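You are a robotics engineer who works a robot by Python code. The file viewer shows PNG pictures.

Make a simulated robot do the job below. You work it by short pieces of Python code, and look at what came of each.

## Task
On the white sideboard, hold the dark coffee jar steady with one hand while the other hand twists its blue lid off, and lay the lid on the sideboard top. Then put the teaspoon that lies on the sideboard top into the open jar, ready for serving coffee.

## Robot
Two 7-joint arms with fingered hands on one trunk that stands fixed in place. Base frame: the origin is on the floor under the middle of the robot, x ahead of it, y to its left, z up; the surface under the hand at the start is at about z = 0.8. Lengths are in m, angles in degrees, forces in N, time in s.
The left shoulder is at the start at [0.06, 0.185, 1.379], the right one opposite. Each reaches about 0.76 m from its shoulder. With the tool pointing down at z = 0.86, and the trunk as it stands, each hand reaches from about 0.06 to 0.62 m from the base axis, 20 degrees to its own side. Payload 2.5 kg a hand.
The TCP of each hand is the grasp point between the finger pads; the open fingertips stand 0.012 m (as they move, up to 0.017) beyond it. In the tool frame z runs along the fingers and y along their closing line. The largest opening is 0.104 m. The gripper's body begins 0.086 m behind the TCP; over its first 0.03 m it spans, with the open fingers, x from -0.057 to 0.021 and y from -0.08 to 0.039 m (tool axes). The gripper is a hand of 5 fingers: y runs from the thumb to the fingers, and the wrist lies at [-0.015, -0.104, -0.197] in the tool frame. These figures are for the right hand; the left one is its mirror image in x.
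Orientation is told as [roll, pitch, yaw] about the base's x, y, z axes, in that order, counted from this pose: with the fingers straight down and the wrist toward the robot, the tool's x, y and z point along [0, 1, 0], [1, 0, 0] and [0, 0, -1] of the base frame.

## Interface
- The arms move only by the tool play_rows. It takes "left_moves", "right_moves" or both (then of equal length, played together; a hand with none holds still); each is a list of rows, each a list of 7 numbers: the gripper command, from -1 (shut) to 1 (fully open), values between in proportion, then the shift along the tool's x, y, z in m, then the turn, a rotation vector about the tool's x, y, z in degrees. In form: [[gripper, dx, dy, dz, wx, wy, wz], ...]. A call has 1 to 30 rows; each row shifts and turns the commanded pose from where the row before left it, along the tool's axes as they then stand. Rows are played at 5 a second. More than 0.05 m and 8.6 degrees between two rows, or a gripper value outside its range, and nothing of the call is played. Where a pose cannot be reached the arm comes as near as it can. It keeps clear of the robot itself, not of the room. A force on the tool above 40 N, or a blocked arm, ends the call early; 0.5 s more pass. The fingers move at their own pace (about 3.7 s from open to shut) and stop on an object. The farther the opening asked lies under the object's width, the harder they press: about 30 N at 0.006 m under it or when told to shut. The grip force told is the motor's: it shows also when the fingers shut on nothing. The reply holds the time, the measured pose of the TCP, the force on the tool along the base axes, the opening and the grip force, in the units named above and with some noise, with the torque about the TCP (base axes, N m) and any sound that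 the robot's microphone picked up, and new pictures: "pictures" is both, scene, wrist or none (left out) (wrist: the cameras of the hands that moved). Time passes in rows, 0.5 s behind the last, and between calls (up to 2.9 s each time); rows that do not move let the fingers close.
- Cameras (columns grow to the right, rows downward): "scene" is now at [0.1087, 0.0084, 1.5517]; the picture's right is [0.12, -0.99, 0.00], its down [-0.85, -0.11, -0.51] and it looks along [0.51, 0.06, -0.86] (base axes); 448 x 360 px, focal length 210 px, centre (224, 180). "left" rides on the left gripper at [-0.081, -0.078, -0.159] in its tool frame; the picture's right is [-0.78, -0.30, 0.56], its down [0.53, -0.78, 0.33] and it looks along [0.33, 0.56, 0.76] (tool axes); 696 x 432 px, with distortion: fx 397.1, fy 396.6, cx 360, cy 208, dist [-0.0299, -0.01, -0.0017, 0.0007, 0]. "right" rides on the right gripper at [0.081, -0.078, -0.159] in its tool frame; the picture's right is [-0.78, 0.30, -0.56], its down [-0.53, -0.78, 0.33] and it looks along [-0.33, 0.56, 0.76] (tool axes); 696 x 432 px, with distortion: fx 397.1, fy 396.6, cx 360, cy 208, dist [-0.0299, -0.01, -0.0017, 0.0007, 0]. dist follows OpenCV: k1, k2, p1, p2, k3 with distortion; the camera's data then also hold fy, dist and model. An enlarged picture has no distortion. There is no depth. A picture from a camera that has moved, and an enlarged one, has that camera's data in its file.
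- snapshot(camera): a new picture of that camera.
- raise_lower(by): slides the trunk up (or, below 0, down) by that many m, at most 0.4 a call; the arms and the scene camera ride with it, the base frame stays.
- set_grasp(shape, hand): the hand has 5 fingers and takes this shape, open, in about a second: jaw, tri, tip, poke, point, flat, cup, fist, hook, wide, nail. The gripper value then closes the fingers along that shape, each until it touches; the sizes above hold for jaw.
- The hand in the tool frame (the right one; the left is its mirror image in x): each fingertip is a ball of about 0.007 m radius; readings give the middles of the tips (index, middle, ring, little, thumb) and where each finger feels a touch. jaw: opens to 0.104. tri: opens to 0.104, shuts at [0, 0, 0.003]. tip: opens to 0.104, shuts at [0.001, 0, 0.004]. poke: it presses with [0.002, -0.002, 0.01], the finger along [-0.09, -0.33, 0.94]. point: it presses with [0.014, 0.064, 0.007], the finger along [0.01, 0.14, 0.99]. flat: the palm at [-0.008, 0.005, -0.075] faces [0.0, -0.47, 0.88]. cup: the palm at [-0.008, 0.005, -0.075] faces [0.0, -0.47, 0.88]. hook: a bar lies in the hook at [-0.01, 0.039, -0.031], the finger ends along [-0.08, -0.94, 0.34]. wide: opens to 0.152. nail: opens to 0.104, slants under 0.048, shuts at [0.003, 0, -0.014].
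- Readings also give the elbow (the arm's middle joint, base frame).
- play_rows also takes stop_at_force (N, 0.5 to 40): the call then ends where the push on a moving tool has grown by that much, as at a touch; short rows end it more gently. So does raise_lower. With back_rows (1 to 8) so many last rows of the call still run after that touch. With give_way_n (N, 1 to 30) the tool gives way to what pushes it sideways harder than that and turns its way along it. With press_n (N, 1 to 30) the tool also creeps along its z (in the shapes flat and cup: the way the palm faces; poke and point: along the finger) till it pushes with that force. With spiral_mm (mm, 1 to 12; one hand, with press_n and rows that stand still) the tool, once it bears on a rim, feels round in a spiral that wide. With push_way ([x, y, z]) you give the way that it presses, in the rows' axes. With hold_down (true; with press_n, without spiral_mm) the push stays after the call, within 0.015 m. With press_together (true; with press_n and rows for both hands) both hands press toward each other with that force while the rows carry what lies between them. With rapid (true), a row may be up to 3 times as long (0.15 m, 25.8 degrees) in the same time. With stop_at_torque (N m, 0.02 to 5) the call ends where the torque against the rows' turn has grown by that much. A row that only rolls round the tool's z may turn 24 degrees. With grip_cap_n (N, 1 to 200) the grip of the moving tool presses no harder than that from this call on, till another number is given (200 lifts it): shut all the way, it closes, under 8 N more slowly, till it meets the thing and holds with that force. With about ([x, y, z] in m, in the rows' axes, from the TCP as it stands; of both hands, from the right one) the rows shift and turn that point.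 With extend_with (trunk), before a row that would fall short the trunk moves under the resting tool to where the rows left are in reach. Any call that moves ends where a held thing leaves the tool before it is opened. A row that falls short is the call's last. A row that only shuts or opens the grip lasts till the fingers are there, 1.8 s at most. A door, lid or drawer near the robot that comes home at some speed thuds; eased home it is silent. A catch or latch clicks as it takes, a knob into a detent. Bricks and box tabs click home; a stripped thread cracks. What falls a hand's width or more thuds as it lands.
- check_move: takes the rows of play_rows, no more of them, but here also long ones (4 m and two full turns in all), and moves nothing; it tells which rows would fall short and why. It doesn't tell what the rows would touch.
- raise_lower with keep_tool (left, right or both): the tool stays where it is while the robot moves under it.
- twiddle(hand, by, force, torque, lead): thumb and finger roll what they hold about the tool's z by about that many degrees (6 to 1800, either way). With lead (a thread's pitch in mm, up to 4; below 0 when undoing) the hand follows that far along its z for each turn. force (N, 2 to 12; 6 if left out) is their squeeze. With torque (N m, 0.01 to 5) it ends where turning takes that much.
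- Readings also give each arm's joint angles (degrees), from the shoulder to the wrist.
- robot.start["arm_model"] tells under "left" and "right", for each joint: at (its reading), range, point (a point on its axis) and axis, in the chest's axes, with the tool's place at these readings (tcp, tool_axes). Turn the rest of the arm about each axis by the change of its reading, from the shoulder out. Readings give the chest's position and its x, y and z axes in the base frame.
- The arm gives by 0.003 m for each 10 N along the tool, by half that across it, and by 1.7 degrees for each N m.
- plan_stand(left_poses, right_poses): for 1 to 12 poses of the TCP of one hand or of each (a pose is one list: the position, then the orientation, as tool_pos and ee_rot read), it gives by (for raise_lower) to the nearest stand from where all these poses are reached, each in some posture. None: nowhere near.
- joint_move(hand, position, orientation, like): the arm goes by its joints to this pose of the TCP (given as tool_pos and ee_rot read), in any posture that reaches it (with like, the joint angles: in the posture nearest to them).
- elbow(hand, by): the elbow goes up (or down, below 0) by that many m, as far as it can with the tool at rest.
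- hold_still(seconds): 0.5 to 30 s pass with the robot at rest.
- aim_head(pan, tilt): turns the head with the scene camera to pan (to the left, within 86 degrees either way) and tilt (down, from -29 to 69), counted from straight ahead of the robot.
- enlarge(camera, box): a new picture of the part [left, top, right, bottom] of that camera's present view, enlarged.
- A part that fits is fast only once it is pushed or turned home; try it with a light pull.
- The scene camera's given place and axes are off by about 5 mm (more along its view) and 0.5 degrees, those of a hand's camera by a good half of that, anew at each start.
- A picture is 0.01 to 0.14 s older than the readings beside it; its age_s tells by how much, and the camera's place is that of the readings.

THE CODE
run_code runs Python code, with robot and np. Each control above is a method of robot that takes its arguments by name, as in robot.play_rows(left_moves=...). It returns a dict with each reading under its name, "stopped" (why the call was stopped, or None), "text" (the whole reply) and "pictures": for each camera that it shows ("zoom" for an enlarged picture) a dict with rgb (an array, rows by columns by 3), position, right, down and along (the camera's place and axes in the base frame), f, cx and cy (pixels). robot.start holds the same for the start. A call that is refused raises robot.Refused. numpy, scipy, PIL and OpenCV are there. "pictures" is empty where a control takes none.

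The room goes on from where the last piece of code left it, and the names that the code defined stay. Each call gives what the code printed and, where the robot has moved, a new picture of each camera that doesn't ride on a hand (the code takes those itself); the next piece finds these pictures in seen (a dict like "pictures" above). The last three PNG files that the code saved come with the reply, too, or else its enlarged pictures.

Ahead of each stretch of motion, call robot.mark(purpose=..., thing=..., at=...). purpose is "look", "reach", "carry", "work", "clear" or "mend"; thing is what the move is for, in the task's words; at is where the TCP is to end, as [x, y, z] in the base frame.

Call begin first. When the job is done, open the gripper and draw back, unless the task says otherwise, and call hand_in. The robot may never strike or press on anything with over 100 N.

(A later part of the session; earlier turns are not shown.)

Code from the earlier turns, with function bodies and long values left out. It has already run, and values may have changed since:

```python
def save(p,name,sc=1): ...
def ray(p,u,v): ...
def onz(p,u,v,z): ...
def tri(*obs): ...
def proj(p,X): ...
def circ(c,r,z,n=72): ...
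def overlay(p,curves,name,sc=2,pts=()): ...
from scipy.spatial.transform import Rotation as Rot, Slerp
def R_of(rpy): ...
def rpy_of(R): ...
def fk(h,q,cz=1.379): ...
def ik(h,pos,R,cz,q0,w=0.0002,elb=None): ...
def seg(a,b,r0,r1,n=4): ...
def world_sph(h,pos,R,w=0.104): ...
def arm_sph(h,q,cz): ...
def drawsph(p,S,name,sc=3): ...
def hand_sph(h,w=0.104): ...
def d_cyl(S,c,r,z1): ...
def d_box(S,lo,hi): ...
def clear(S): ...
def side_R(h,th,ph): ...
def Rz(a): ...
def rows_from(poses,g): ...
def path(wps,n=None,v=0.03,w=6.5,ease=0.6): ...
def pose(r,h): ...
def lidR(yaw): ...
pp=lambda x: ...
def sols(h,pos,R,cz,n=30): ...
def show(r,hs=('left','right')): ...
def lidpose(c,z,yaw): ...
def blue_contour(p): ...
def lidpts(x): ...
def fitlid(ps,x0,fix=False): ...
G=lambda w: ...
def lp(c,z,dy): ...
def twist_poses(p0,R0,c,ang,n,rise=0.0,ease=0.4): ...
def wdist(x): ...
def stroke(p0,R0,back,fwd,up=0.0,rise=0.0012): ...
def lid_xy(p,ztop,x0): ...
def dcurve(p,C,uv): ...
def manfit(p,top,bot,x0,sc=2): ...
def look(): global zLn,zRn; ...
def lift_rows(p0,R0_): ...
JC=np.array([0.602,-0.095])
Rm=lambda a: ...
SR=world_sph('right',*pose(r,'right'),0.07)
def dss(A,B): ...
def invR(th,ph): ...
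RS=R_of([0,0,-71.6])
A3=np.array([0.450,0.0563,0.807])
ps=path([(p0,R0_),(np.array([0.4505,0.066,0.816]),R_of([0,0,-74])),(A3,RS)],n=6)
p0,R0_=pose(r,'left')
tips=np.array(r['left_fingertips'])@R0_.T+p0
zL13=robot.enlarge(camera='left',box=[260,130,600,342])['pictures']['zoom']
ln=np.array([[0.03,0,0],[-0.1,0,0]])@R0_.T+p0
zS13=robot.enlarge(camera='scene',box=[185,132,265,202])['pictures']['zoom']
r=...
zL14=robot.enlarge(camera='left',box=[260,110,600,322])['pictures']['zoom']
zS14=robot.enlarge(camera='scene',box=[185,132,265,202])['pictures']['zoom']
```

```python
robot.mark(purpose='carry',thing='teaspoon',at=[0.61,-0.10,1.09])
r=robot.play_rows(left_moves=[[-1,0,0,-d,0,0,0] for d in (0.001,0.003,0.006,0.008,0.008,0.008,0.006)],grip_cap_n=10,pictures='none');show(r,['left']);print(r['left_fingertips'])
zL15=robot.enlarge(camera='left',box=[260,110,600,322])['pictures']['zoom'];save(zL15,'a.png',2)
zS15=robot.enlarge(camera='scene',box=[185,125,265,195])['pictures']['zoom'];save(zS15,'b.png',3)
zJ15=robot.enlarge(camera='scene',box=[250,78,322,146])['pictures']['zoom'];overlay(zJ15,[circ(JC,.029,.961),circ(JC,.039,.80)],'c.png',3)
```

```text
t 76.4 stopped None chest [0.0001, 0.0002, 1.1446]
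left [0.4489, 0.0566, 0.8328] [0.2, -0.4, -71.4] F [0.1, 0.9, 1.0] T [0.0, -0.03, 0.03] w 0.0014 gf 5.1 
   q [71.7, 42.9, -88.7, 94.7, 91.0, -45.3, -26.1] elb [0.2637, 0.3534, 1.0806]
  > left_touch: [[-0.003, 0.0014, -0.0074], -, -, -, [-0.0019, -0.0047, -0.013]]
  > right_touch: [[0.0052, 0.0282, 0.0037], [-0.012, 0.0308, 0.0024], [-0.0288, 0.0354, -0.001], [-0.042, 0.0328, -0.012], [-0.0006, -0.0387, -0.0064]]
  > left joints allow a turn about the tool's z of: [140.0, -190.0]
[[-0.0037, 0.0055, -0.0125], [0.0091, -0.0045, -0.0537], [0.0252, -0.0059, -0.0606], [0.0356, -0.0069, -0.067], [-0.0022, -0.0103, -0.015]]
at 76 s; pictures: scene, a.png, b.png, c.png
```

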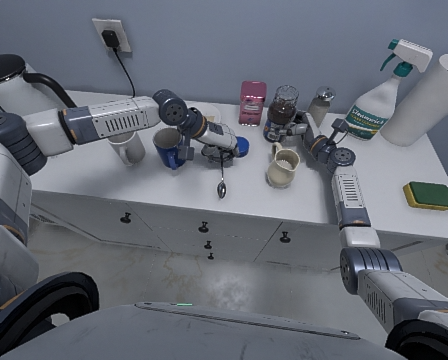

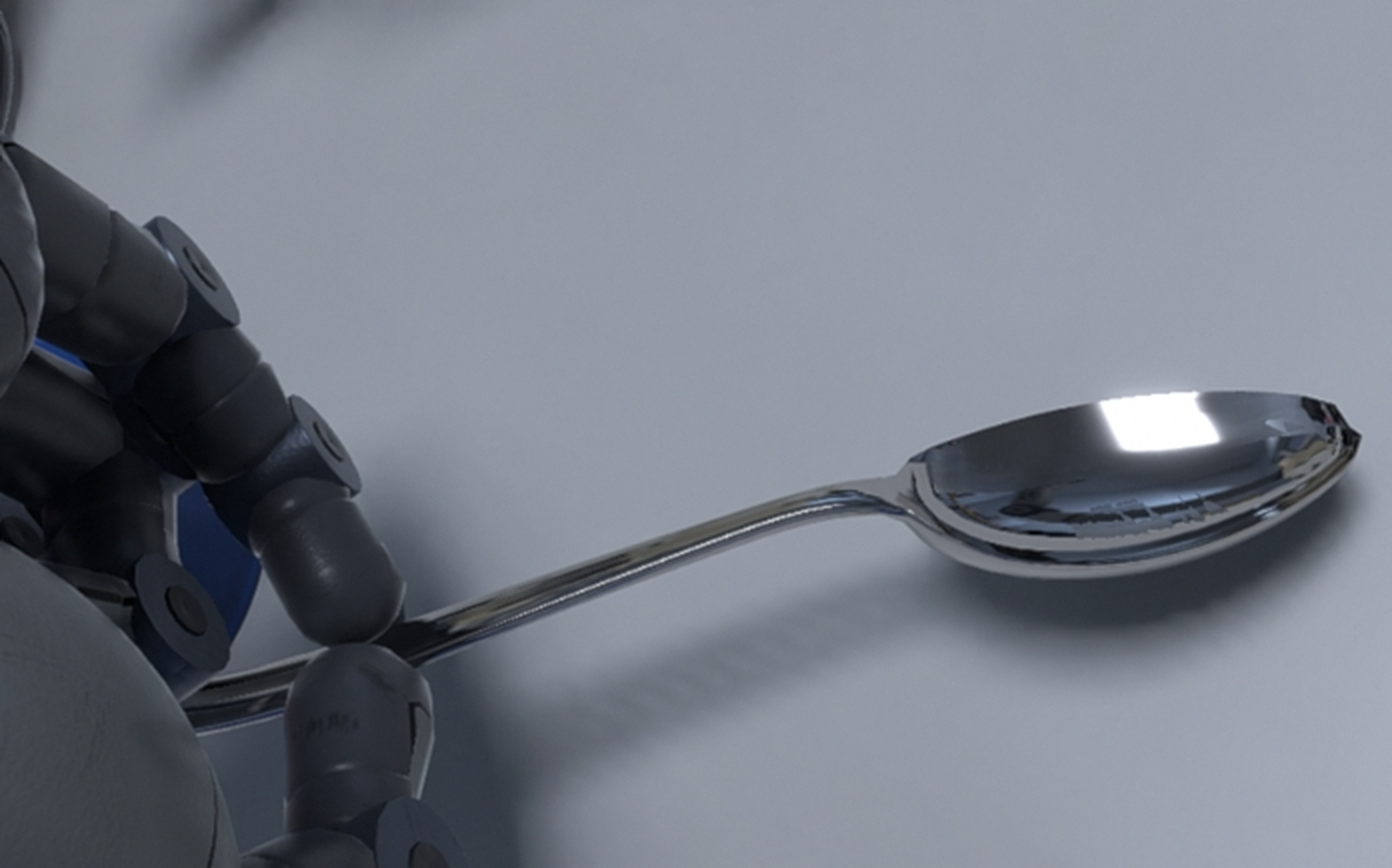

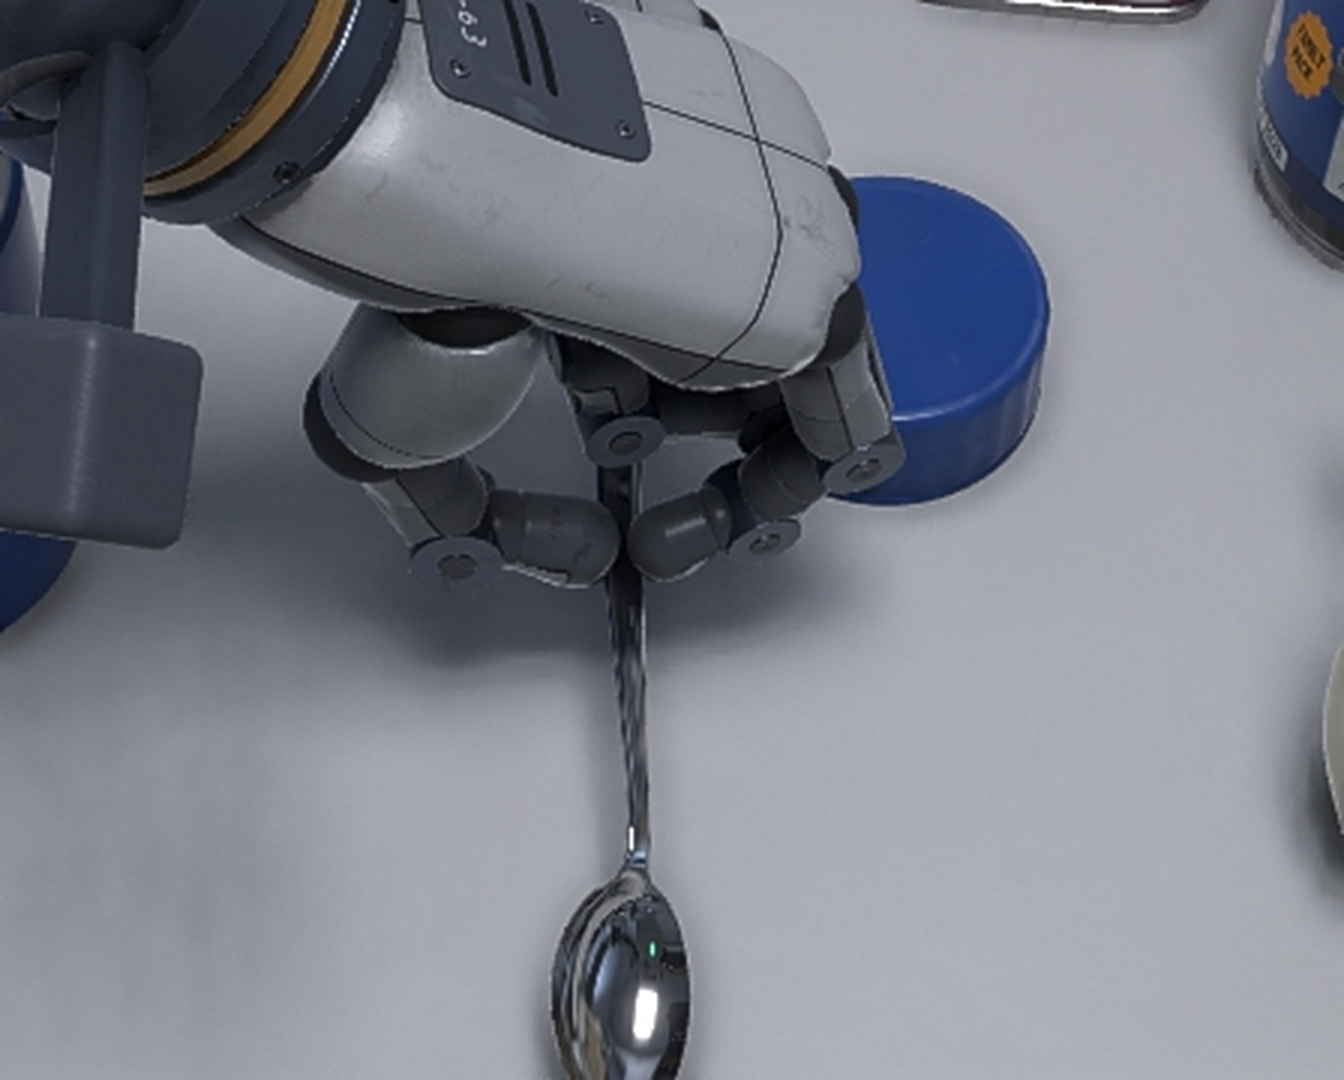

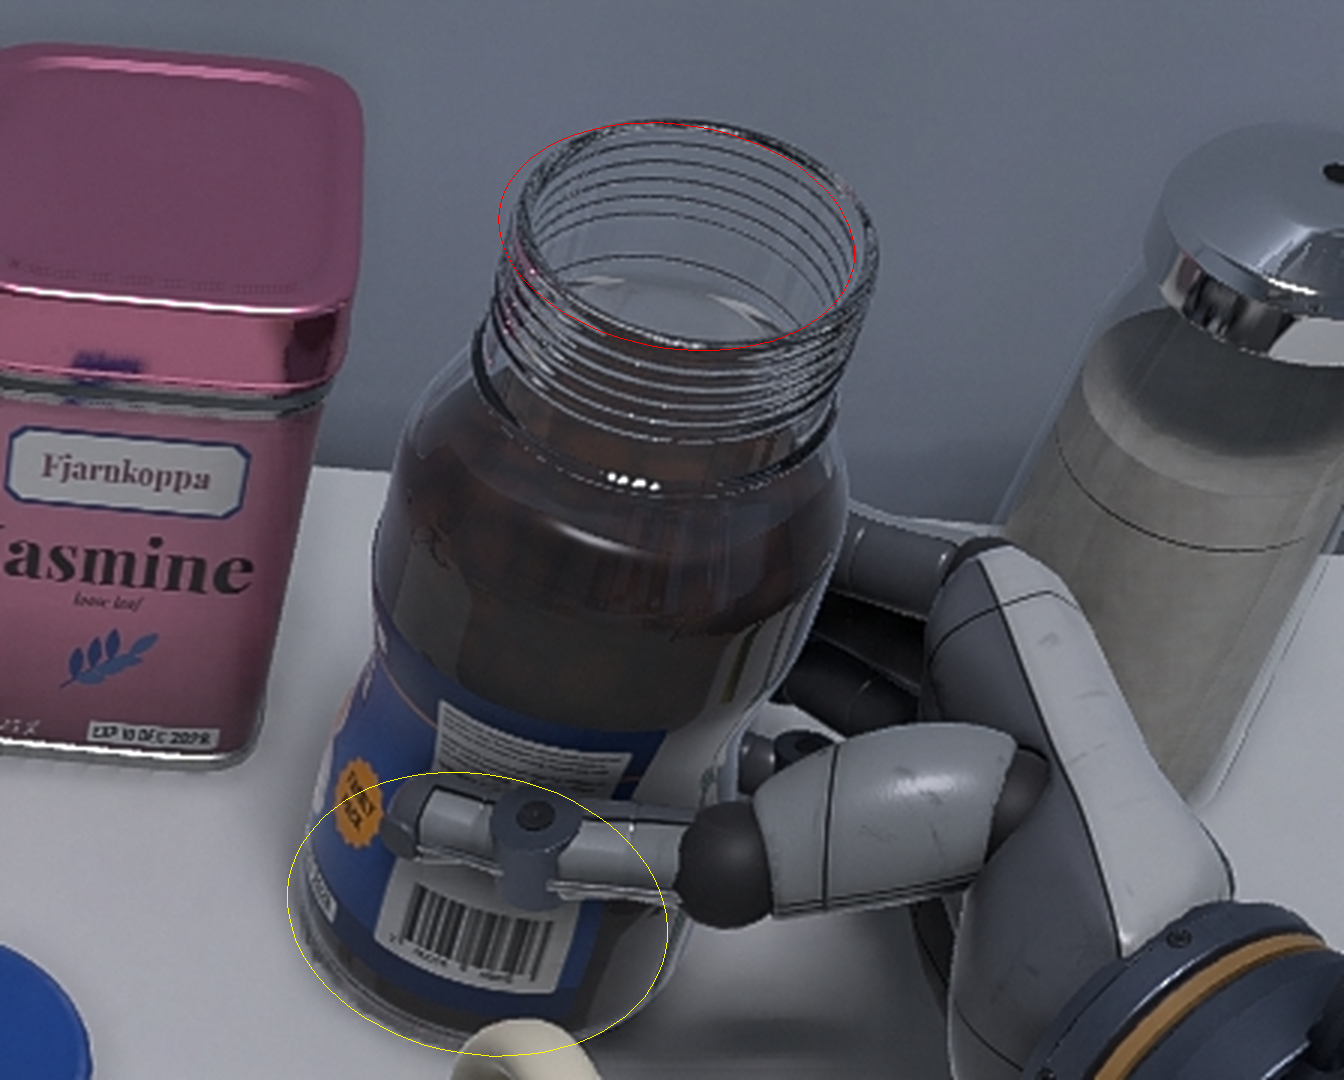

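```python
zS16=robot.enlarge(camera='scene',box=[190,145,258,205])['pictures']['zoom'];save(zS16,'b.png',3)
zL16=robot.enlarge(camera='left',box=[290,225,410,300])['pictures']['zoom'];save(zL16,'a.png',2)
zL17=robot.enlarge(camera='left',box=[280,130,620,342])['pictures']['zoom'];save(zL17,'c.png',2)
p0,R0_=pose(r,'left')
N,e=tri((zS15,636/3,870/3),(zL15,905/2,492/2));print('neck',N,e,R0_.T@(N-p0))
```

```text
neck [0.39   0.047  0.8302] [0.0002, 0.0002] [-0.0589 -0.0097  0.0023]
at 76 s; pictures: b.png, a.png, c.png
```

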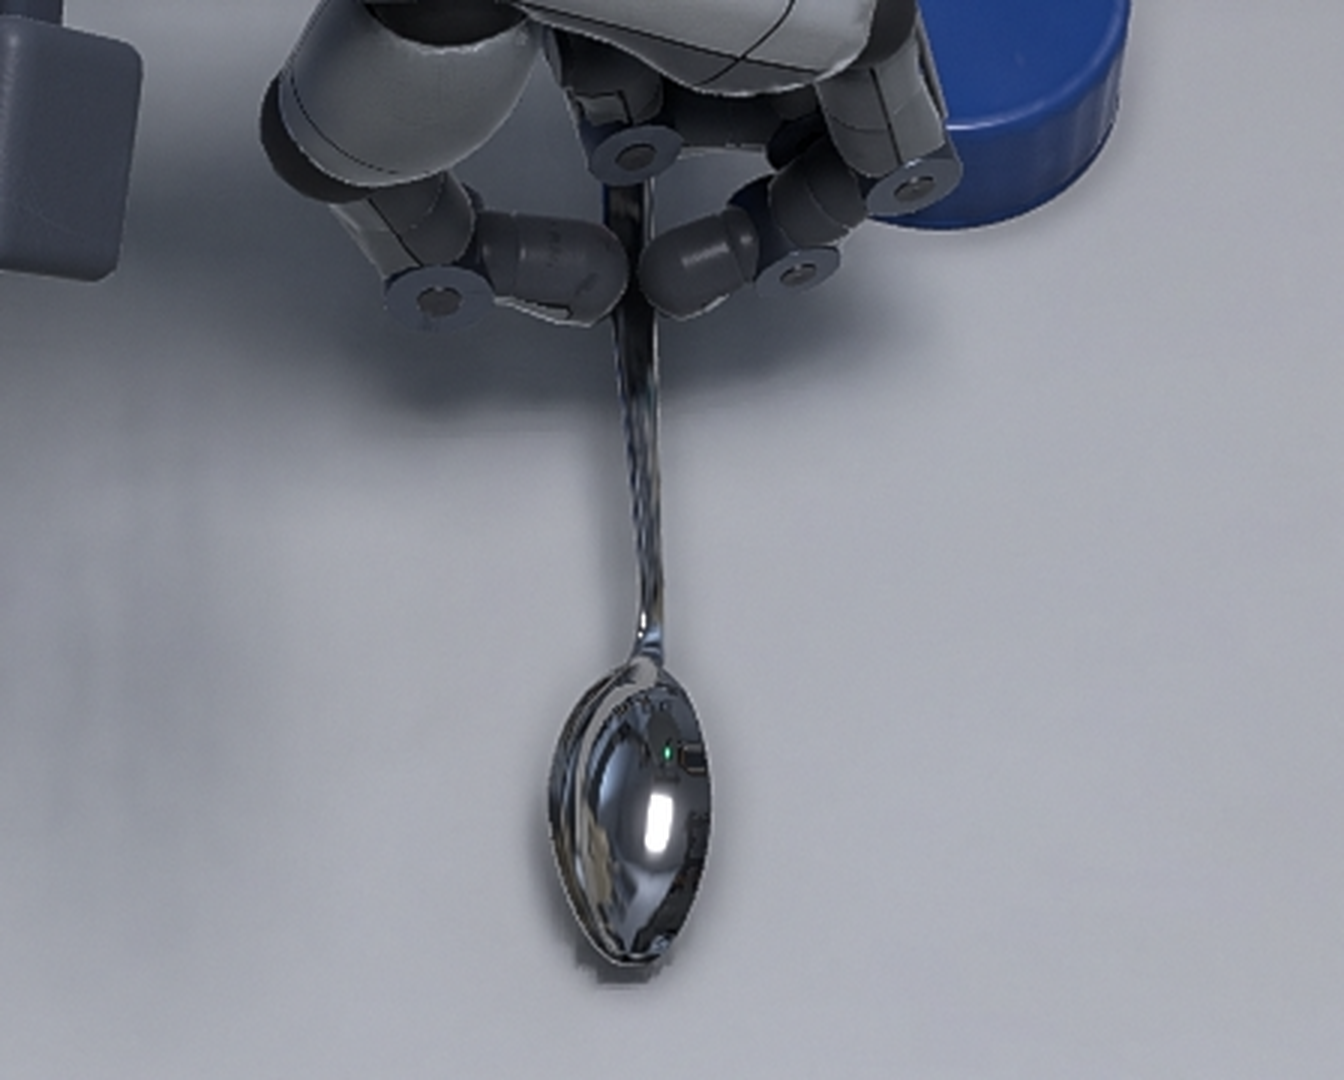

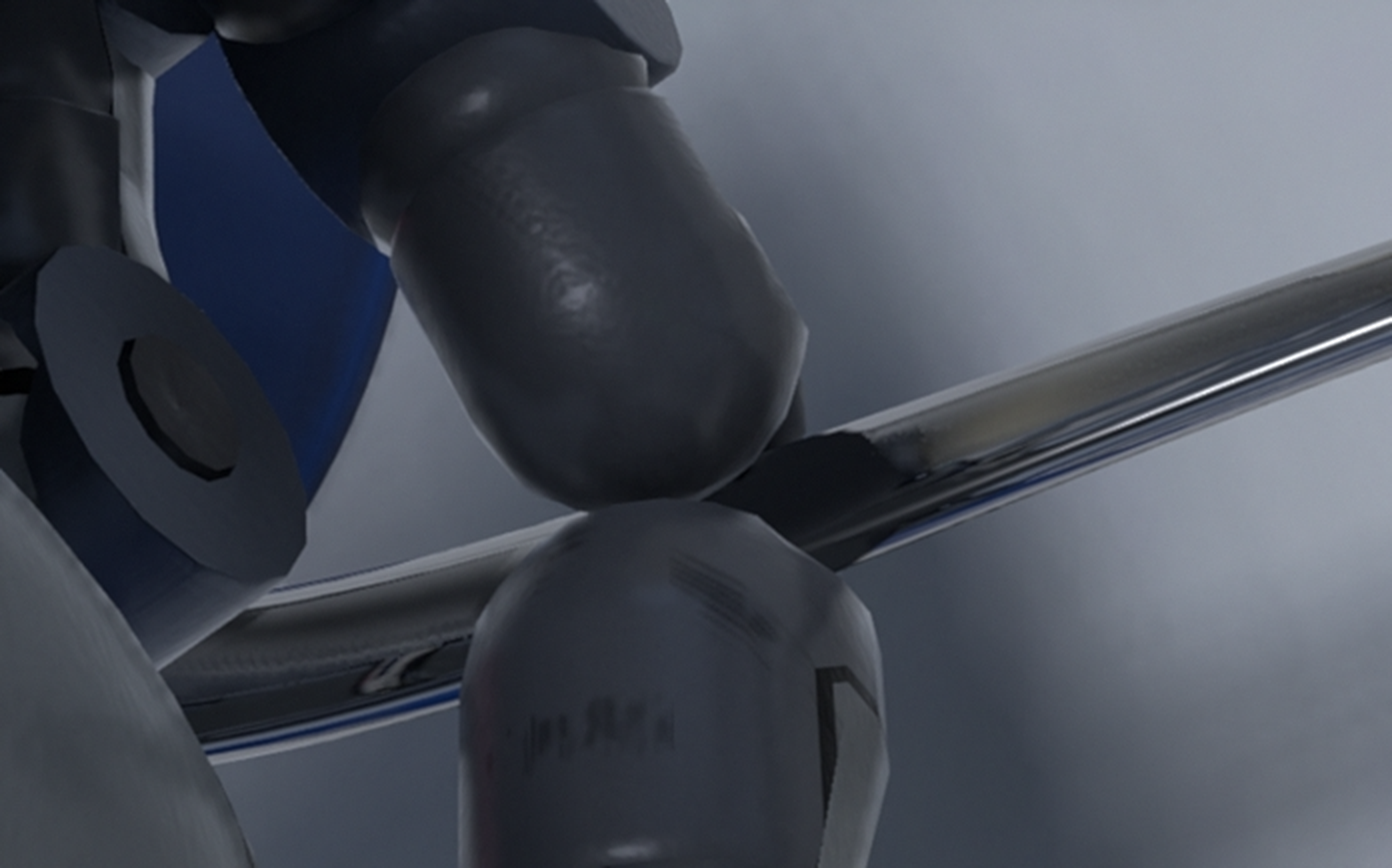

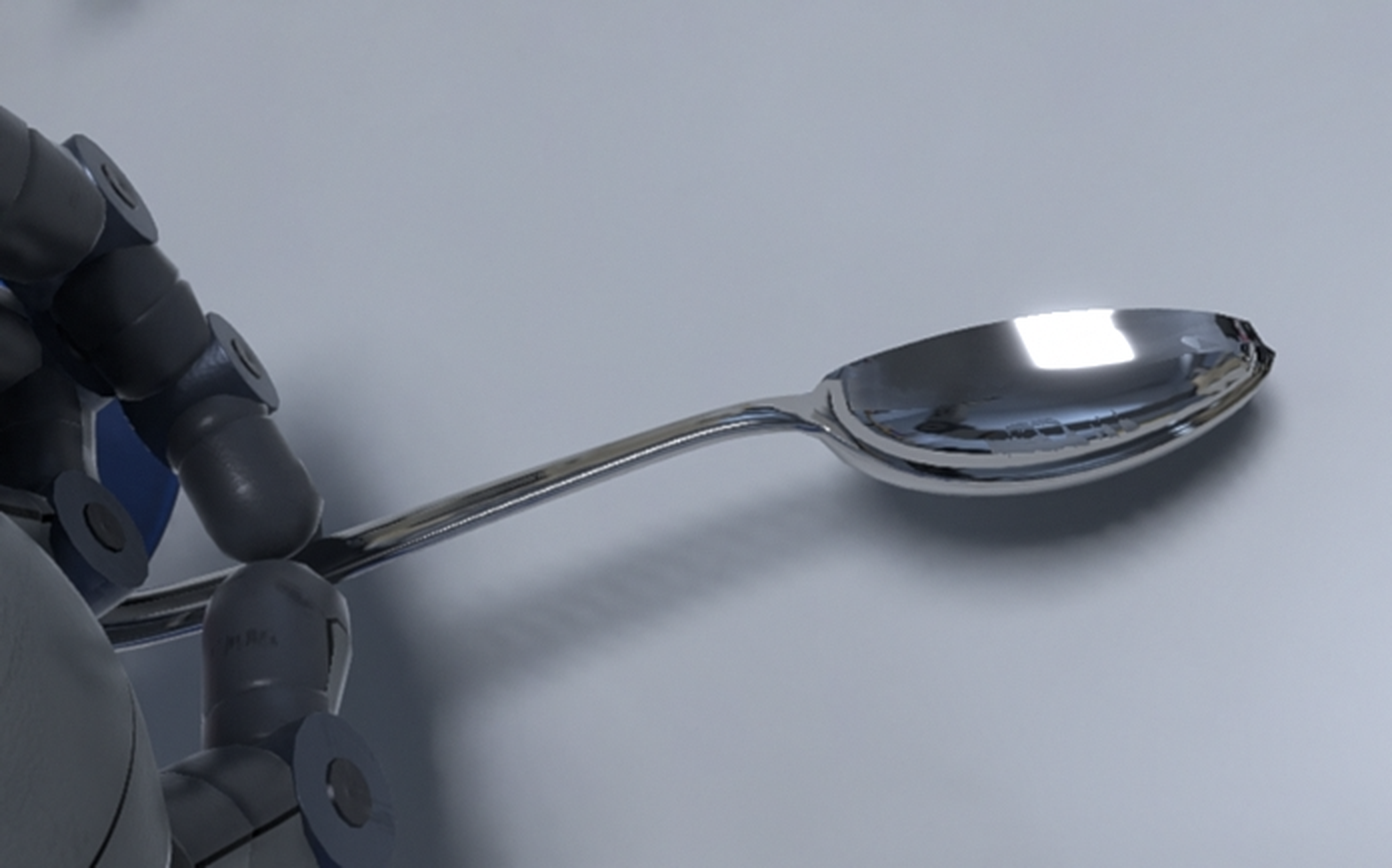

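```python
B,e=tri((zS16,634/3,962/3),(zL17,1265/2,338/2));bias=np.array([0,0.003,-0.004])
Bt=R0_.T@(B+bias-p0);Nt=R0_.T@(N+bias-p0);Pt=np.array([-0.0025,-0.0012,-0.010]);print(B,e,Bt,Nt,np.linalg.norm(Bt-Pt))
def align(R,d_t,frac=1.0):
    d=R@d_t/np.linalg.norm(d_t);ax=np.cross(d,[0,0,-1]);an=np.arccos(-d[2])
    return Rot.from_rotvec(ax/np.linalg.norm(ax)*an*frac).as_matrix()@R
d_t=Bt-Pt
Rf=align(R0_,d_t);print(Rf,np.degrees(np.arctan2(Rf[1,2],Rf[0,2])))
def bypinch(x,R):return np.array(x)-R@Pt,R
YW=-35
wps=[(p0,R0_),bypinch([0.485,0.058,0.895],Rz(-5)@align(R0_,d_t,0.5)),bypinch([0.53,0.04,0.975],Rz(-15)@align(R0_,d_t,0.92)),
     bypinch([0.568,-0.02,1.072],Rz(-27)@Rf),bypinch([JC[0],JC[1],1.09],Rz(YW)@Rf)]
ps=path(wps,n=27,v=0.02,w=6,ease=0.4)
q=np.array(r['left_joint angles'])
for p_,R_ in ps:
    S=world_sph('left',p_,R_,0.01);S=S[(S[:,:3]-p_)@R_[:,2]<-0.012];sp=np.array(seg(p_+R_@Nt,p_+R_@Bt,0.008,0.005,4))
    q,e=ik('left',p_,R_,1.1446,q)
    print(p_.round(3),(p_+R_@Bt).round(3),{k:v for k,v in clear(np.vstack([S,arm_sph('left',q,1.1446)])).items() if v<0.04},{k:v for k,v in clear(sp).items() if v<0.03},round(dss(S,SR),3))
rows=rows_from(ps,-1);print(np.linalg.norm(np.array(rows)[:,4:],axis=1).max(),np.linalg.norm(np.array(rows)[:,1:4],axis=1).max())
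print(robot.check_move(left_moves=rows+rows_from([ps[-1],(ps[-1][0]-[0,0,.105],ps[-1][1])],-1))['text'].split('\n')[0])
print(clear(world_sph('left',ps[-1][0]-[0,0,.1],ps[-1][1],.01)),dss(world_sph('left',ps[-1][0]-[0,0,.1],ps[-1][1],.01),SR))
```

```text
[0.3489 0.0437 0.811 ] [0.0002, 0.0002] [-0.098  -0.0227  0.0253] [-0.058  -0.0126  0.0063] 0.10407084825834048
[[ 0.3077  0.1708  0.936 ]
 [ 0.251  -0.9635  0.0933]
 [ 0.9178  0.2062 -0.3394]] 5.694626896718866
[0.449 0.057 0.833] [0.349 0.047 0.807] {'lid': 0.023} {'top': 0.004} 0.117
[0.452 0.057 0.836] [0.354 0.048 0.805] {'lid': 0.026} {'top': 0.002} 0.117
[0.456 0.057 0.84 ] [0.36  0.049 0.803] {'lid': 0.031} {'top': 0.0} 0.118
[0.461 0.057 0.845] [0.367 0.05  0.802] {'lid': 0.037} {'top': -0.001} 0.12
[0.466 0.057 0.851] [0.375 0.051 0.801] {} {'top': -0.002} 0.119
[0.471 0.057 0.858] [0.385 0.053 0.801] {} {'top': -0.002} 0.119
[0.477 0.057 0.866] [0.395 0.054 0.803] {} {'top': -0.0} 0.12
[0.484 0.057 0.875] [0.408 0.055 0.805] {} {'top': 0.002} 0.121
[0.491 0.057 0.885] [0.421 0.056 0.808] {} {'top': 0.005} 0.123
[0.498 0.057 0.896] [0.436 0.057 0.814] {} {'top': 0.011} 0.125
[0.507 0.055 0.91 ] [0.452 0.057 0.822] {} {'top': 0.019} 0.126
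[0.516 0.052 0.926] [0.469 0.054 0.833] {} {} 0.127
[0.525 0.047 0.943] [0.487 0.051 0.846] {} {'lid': 0.025} 0.131
[0.533 0.042 0.959] [0.505 0.046 0.86 ] {} {} 0.136
[0.541 0.037 0.975] [0.521 0.041 0.874] {} {} 0.143
[0.547 0.031 0.992] [0.529 0.035 0.89 ] {} {} 0.152
[0.553 0.023 1.01 ] [0.537 0.027 0.908] {} {} 0.163
[0.558 0.014 1.028] [0.544 0.018 0.925] {} {} 0.174
[0.564 0.004 1.044] [0.55  0.008 0.941] {} {} 0.172
[ 0.569 -0.007  1.057] [ 0.557 -0.003  0.954] {} {} 0.171
[ 0.574 -0.018  1.067] [ 0.564 -0.013  0.964] {} {} 0.168
[ 0.58  -0.029  1.073] [ 0.57  -0.024  0.97 ] {} {} 0.165
[ 0.585 -0.041  1.078] [ 0.576 -0.036  0.975] {} {} 0.161
[ 0.591 -0.053  1.082] [ 0.582 -0.048  0.979] {} {'jar': 0.021} 0.157
[ 0.596 -0.066  1.085] [ 0.587 -0.061  0.982] {} {'jar': 0.016} 0.153
[ 0.602 -0.078  1.088] [ 0.593 -0.073  0.984] {} {'jar': 0.017} 0.149
[ 0.606 -0.09   1.089] [ 0.598 -0.085  0.986] {} {'jar': 0.019} 0.145
[ 0.611 -0.101  1.089] [ 0.602 -0.095  0.986] {} {'jar': 0.019} 0.142
5.688229442120385 0.02057639135057047
every row is in reach
{'shaker': 0.106, 'tin': 0.08, 'jug': 0.115, 'spray': 0.197, 'towel': 0.341, 'mug': 0.11, 'mug2': 0.228, 'plate': 0.162, 'wall': 0.117, 'top': 0.129, 'lid': 0.106, 'jar': 0.016} 0.09022546346448343
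at 76 s; pictures: scene
```

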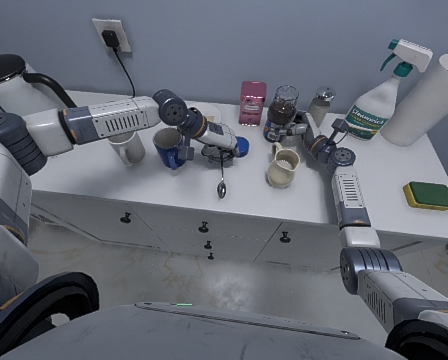

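```python
wps[1]=bypinch([0.483,0.058,0.906],Rz(-5)@align(R0_,d_t,0.5))
ps=path(wps,n=27,v=0.02,w=6,ease=0.4);rows=rows_from(ps,-1)
print([round(float((p_+R_@Bt)[2]),3) for p_,R_ in ps[:14]])
robot.mark(purpose='carry',thing='teaspoon',at=ps[-1][0].tolist())
r=robot.play_rows(left_moves=rows[:12],pictures='none');show(r,['left']);print(r['left_fingertips'])
zL18=robot.enlarge(camera='left',box=[280,130,620,342])['pictures']['zoom'];save(zL18,'a.png',2)
```

```text
[0.807, 0.807, 0.807, 0.807, 0.808, 0.81, 0.812, 0.815, 0.819, 0.825, 0.832, 0.84, 0.85, 0.861]
t 79.3 stopped None chest [0.0001, 0.0003, 1.1449]
left [0.5261, 0.0459, 0.9458] [53.6, -10.5, -88.8] F [0.4, -0.8, 0.1] T [-0.01, 0.0, 0.0] w 0.0013 gf 5.2 
   q [67.5, 51.8, -82.4, 112.8, 32.9, -22.4, -14.2] elb [0.2318, 0.3857, 1.0798]
  > left_touch: [[-0.0043, 0.0011, -0.0077], -, -, -, [-0.0018, -0.0047, -0.013]]
  > right_touch: [[0.0057, 0.0277, 0.0027], [-0.0124, 0.0299, 0.0037], [-0.0285, 0.0352, -0.0014], [-0.041, 0.033, -0.0122], [-0.0012, -0.039, -0.0049]]
  > left joints allow a turn about the tool's z of: [240.0, -80.0]
[[-0.0037, 0.0055, -0.0125], [0.0091, -0.0045, -0.0537], [0.0252, -0.0059, -0.0606], [0.0356, -0.0069, -0.067], [-0.0022, -0.0103, -0.015]]
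at 79 s; pictures: scene, a.png
```

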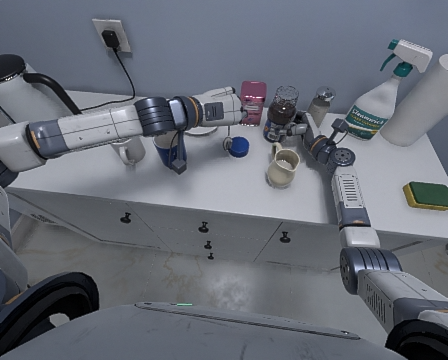

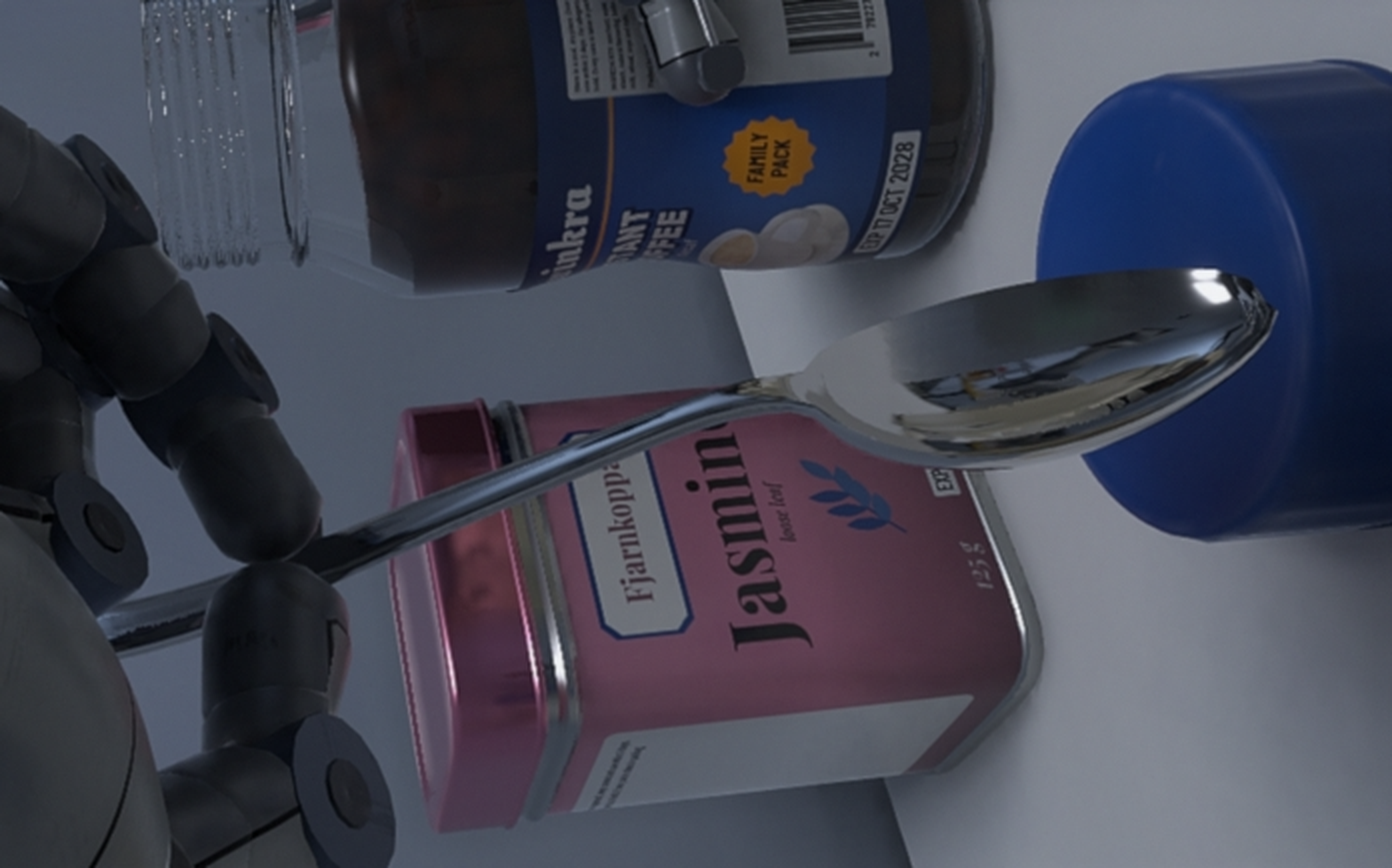

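```python
r=robot.play_rows(left_moves=rows[12:],pictures='none');show(r,['left'])
p0,R0_=pose(r,'left')
zL19=robot.enlarge(camera='left',box=[300,90,696,340])['pictures']['zoom'];overlay(zL19,[circ(JC,.029,.961)],'a.png',2,[p0+R0_@Bt])
zR19=robot.snapshot(camera='right')['pictures']['right'];overlay(zR19,[circ(JC,.029,.961)],'b.png',2,[p0+R0_@Bt])
zS19=robot.enlarge(camera='scene',box=[215,15,365,150])['pictures']['zoom'];save(zS19,'c.png',3)
```

```text
t 82.6 stopped None chest [0.0002, 0.0001, 1.1449]
left [0.6131, -0.101, 1.0871] [69.5, -11.5, -114.9] F [0.1, -0.1, 0.1] T [0.0, -0.02, 0.0] w 0.0008 gf 4.8 
   q [107.6, 17.8, -120.0, 72.2, 44.9, 20.6, -3.3] elb [0.3117, 0.249, 1.216]
  > left_touch: [[-0.0015, 0.0022, -0.0081], -, -, -, [-0.0021, -0.0047, -0.0124]]
  > right_touch: [[0.0059, 0.028, 0.0037], [-0.0118, 0.031, 0.003], [-0.0268, 0.0343, -0.0008], [-0.0419, 0.0326, -0.0115], [-0.0013, -0.0394, -0.0062]]
  > left joints allow a turn about the tool's z of: [110.0, -70.0]
at 83 s; pictures: scene, a.png, b.png, c.png
```

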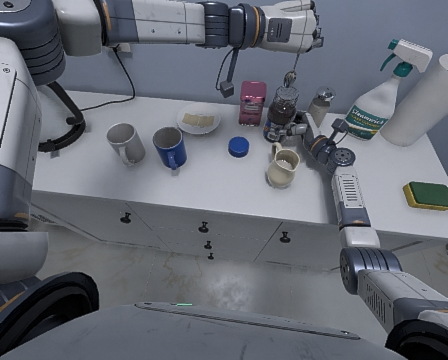

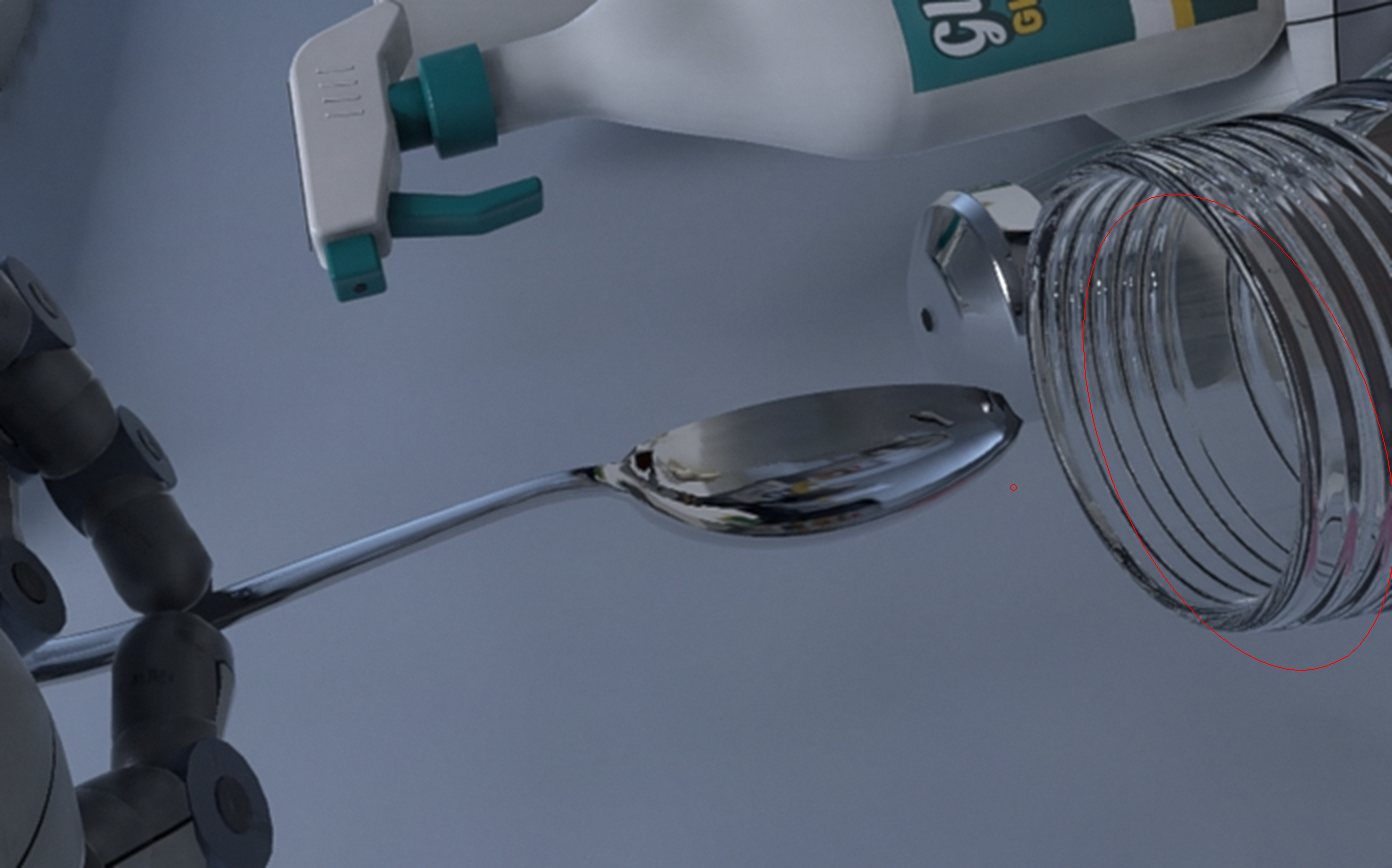

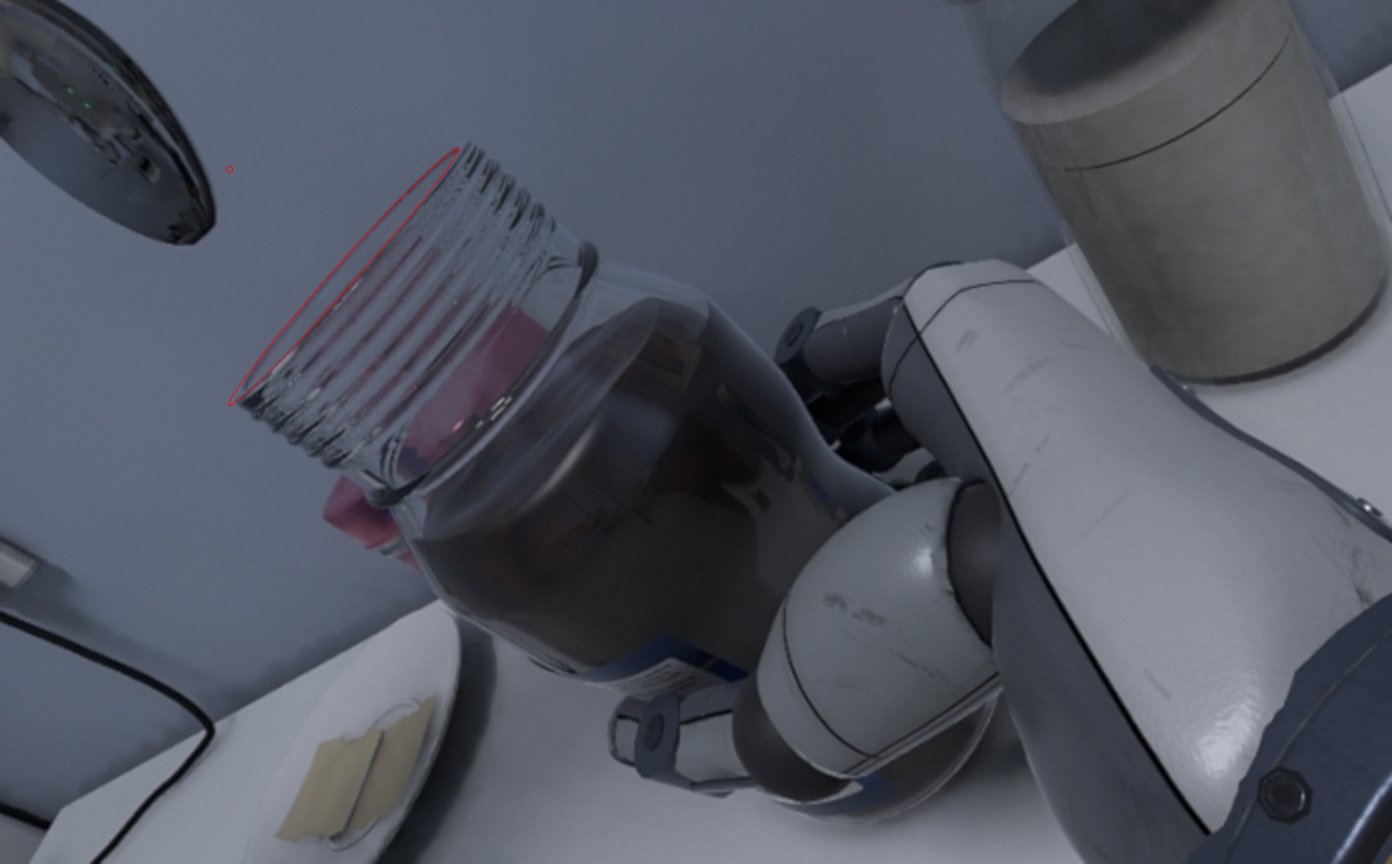

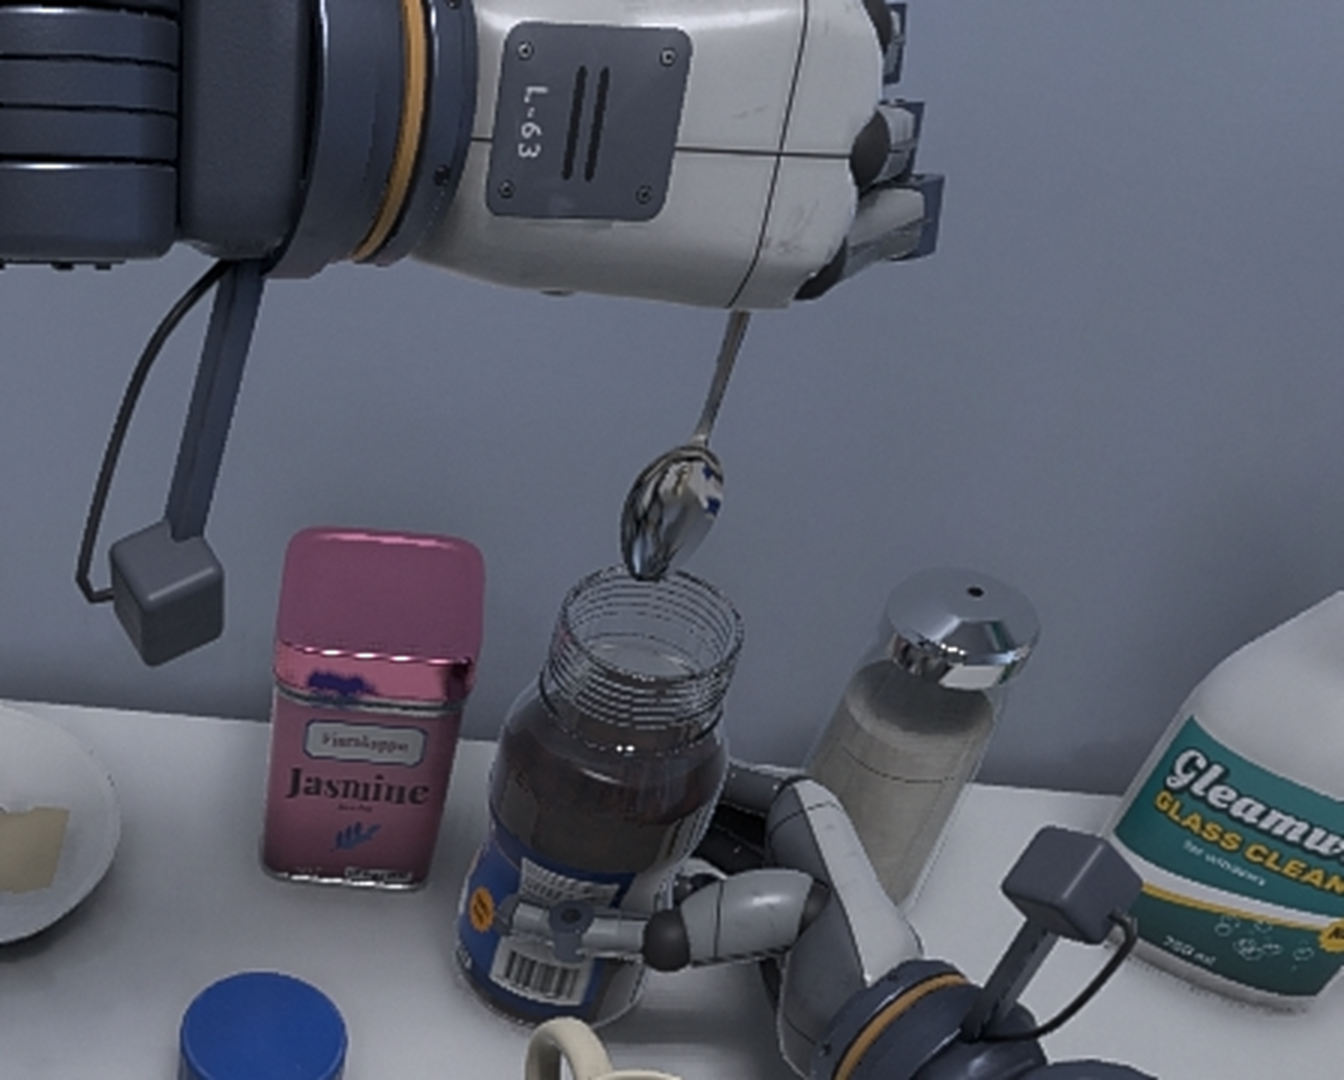

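```python
Bw=tri((zL19,1015/2,412/2),(zR19,203/2,235/2),(zS19,646/3,579/3));print('tip',Bw)
Cw=tri((zL19,830/2,458/2),(zR19,85/2,115/2),(zS19,670/3,510/3));print('bowl mid',Cw)
Mw=tri((zL19,1150/2,395/2),(zR19,355/2,275/2),(zS19,653/3,620/3));print('mouth',Mw)
print('pinch',p0+R0_@Pt,'neck',tri((zL19,625/2,478/2),(zS19,698/3,445/3)))
```

```text
tip (array([ 0.5922, -0.0919,  0.9827]), [0.0027, 0.0027, 0.0015])
bowl mid (array([ 0.595 , -0.0935,  1.004 ]), [0.0024, 0.0024, 0.0015])
mouth (array([ 0.5995, -0.0992,  0.9629]), [0.0028, 0.0032, 0.0015])
pinch [ 0.6044 -0.0954  1.088 ] neck (array([ 0.5888, -0.0934,  1.0301]), [0.0003, 0.0003])
at 83 s; pictures: none, as the robot has not moved
```

```python
sh=np.array([0.005,-0.006,0])
pts=[p0,p0+sh*.35-[0,0,.003],p0+sh*.75-[0,0,.008]]+[p0+sh-[0,0,z] for z in (.016,.026,.036,.045,.052,.056)]
robot.mark(purpose='carry',thing='teaspoon',at=(p0+sh-[0,0,.1]).tolist())
r=robot.play_rows(left_moves=rows_from([(x,R0_) for x in pts],-1),pictures='none');show(r,['left'])
if r['stopped'] is None:
    r=robot.play_rows(left_moves=rows_from([(pts[-1]-[0,0,.003*i],R0_) for i in range(8)],-1),stop_at_force=1.5,pictures='none');show(r,['left'])
def look2():
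    global zLk,zRk,zSk
    zLk=robot.enlarge(camera='left',box=[280,90,676,340])['pictures']['zoom'];save(zLk,'a.png',2)
    zRk=robot.snapshot(camera='right')['pictures']['right'];save(zRk,'b.png',2)
    zSk=robot.enlarge(camera='scene',box=[215,30,365,155])['pictures']['zoom'];save(zSk,'c.png',3)
look2()
```

```text
t 84.4 stopped None chest [0.0002, 0.0002, 1.1449]
left [0.6184, -0.11, 1.0306] [69.5, -11.5, -114.9] F [-0.9, -0.1, 0.0] T [0.01, 0.0, -0.02] w 0.0001 gf 4.6 
   q [97.3, 16.4, -115.8, 68.1, 43.4, 20.5, -10.1] elb [0.3227, 0.2465, 1.1717]
  > left_touch: [[-0.0027, 0.0005, -0.0074], -, -, -, [-0.0032, -0.0035, -0.0117]]
  > right_touch: [[0.0065, 0.0278, 0.0026], [-0.0123, 0.0314, 0.0032], [-0.0271, 0.0347, -0.0011], [-0.0418, 0.0325, -0.0119], [-0.0013, -0.0392, -0.006]]
  > left joints allow a turn about the tool's z of: [110.0, -70.0]
t 86.3 stopped None chest [0.0001, 0.0002, 1.1449]
left [0.6166, -0.1099, 1.0103] [69.8, -11.4, -115.0] F [0.8, -0.2, 0.1] T [0.01, 0.01, 0.01] w 0.0001 gf 4.7 
   q [93.7, 16.4, -114.3, 67.2, 42.8, 20.6, -12.7] elb [0.3227, 0.2425, 1.154]
  > left_touch: [[-0.003, 0.0014, -0.0078], -, -, -, [-0.0031, -0.0042, -0.0125]]
  > right_touch: [[0.0067, 0.0278, 0.003], [-0.0119, 0.0302, 0.0027], [-0.0283, 0.0351, -0.0009], [-0.0421, 0.0318, -0.0121], [-0.0013, -0.0392, -0.0066]]
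  > left joints allow a turn about the tool's z of: [110.0, -70.0]
at 86 s; pictures: scene, a.png, b.png, c.png
```

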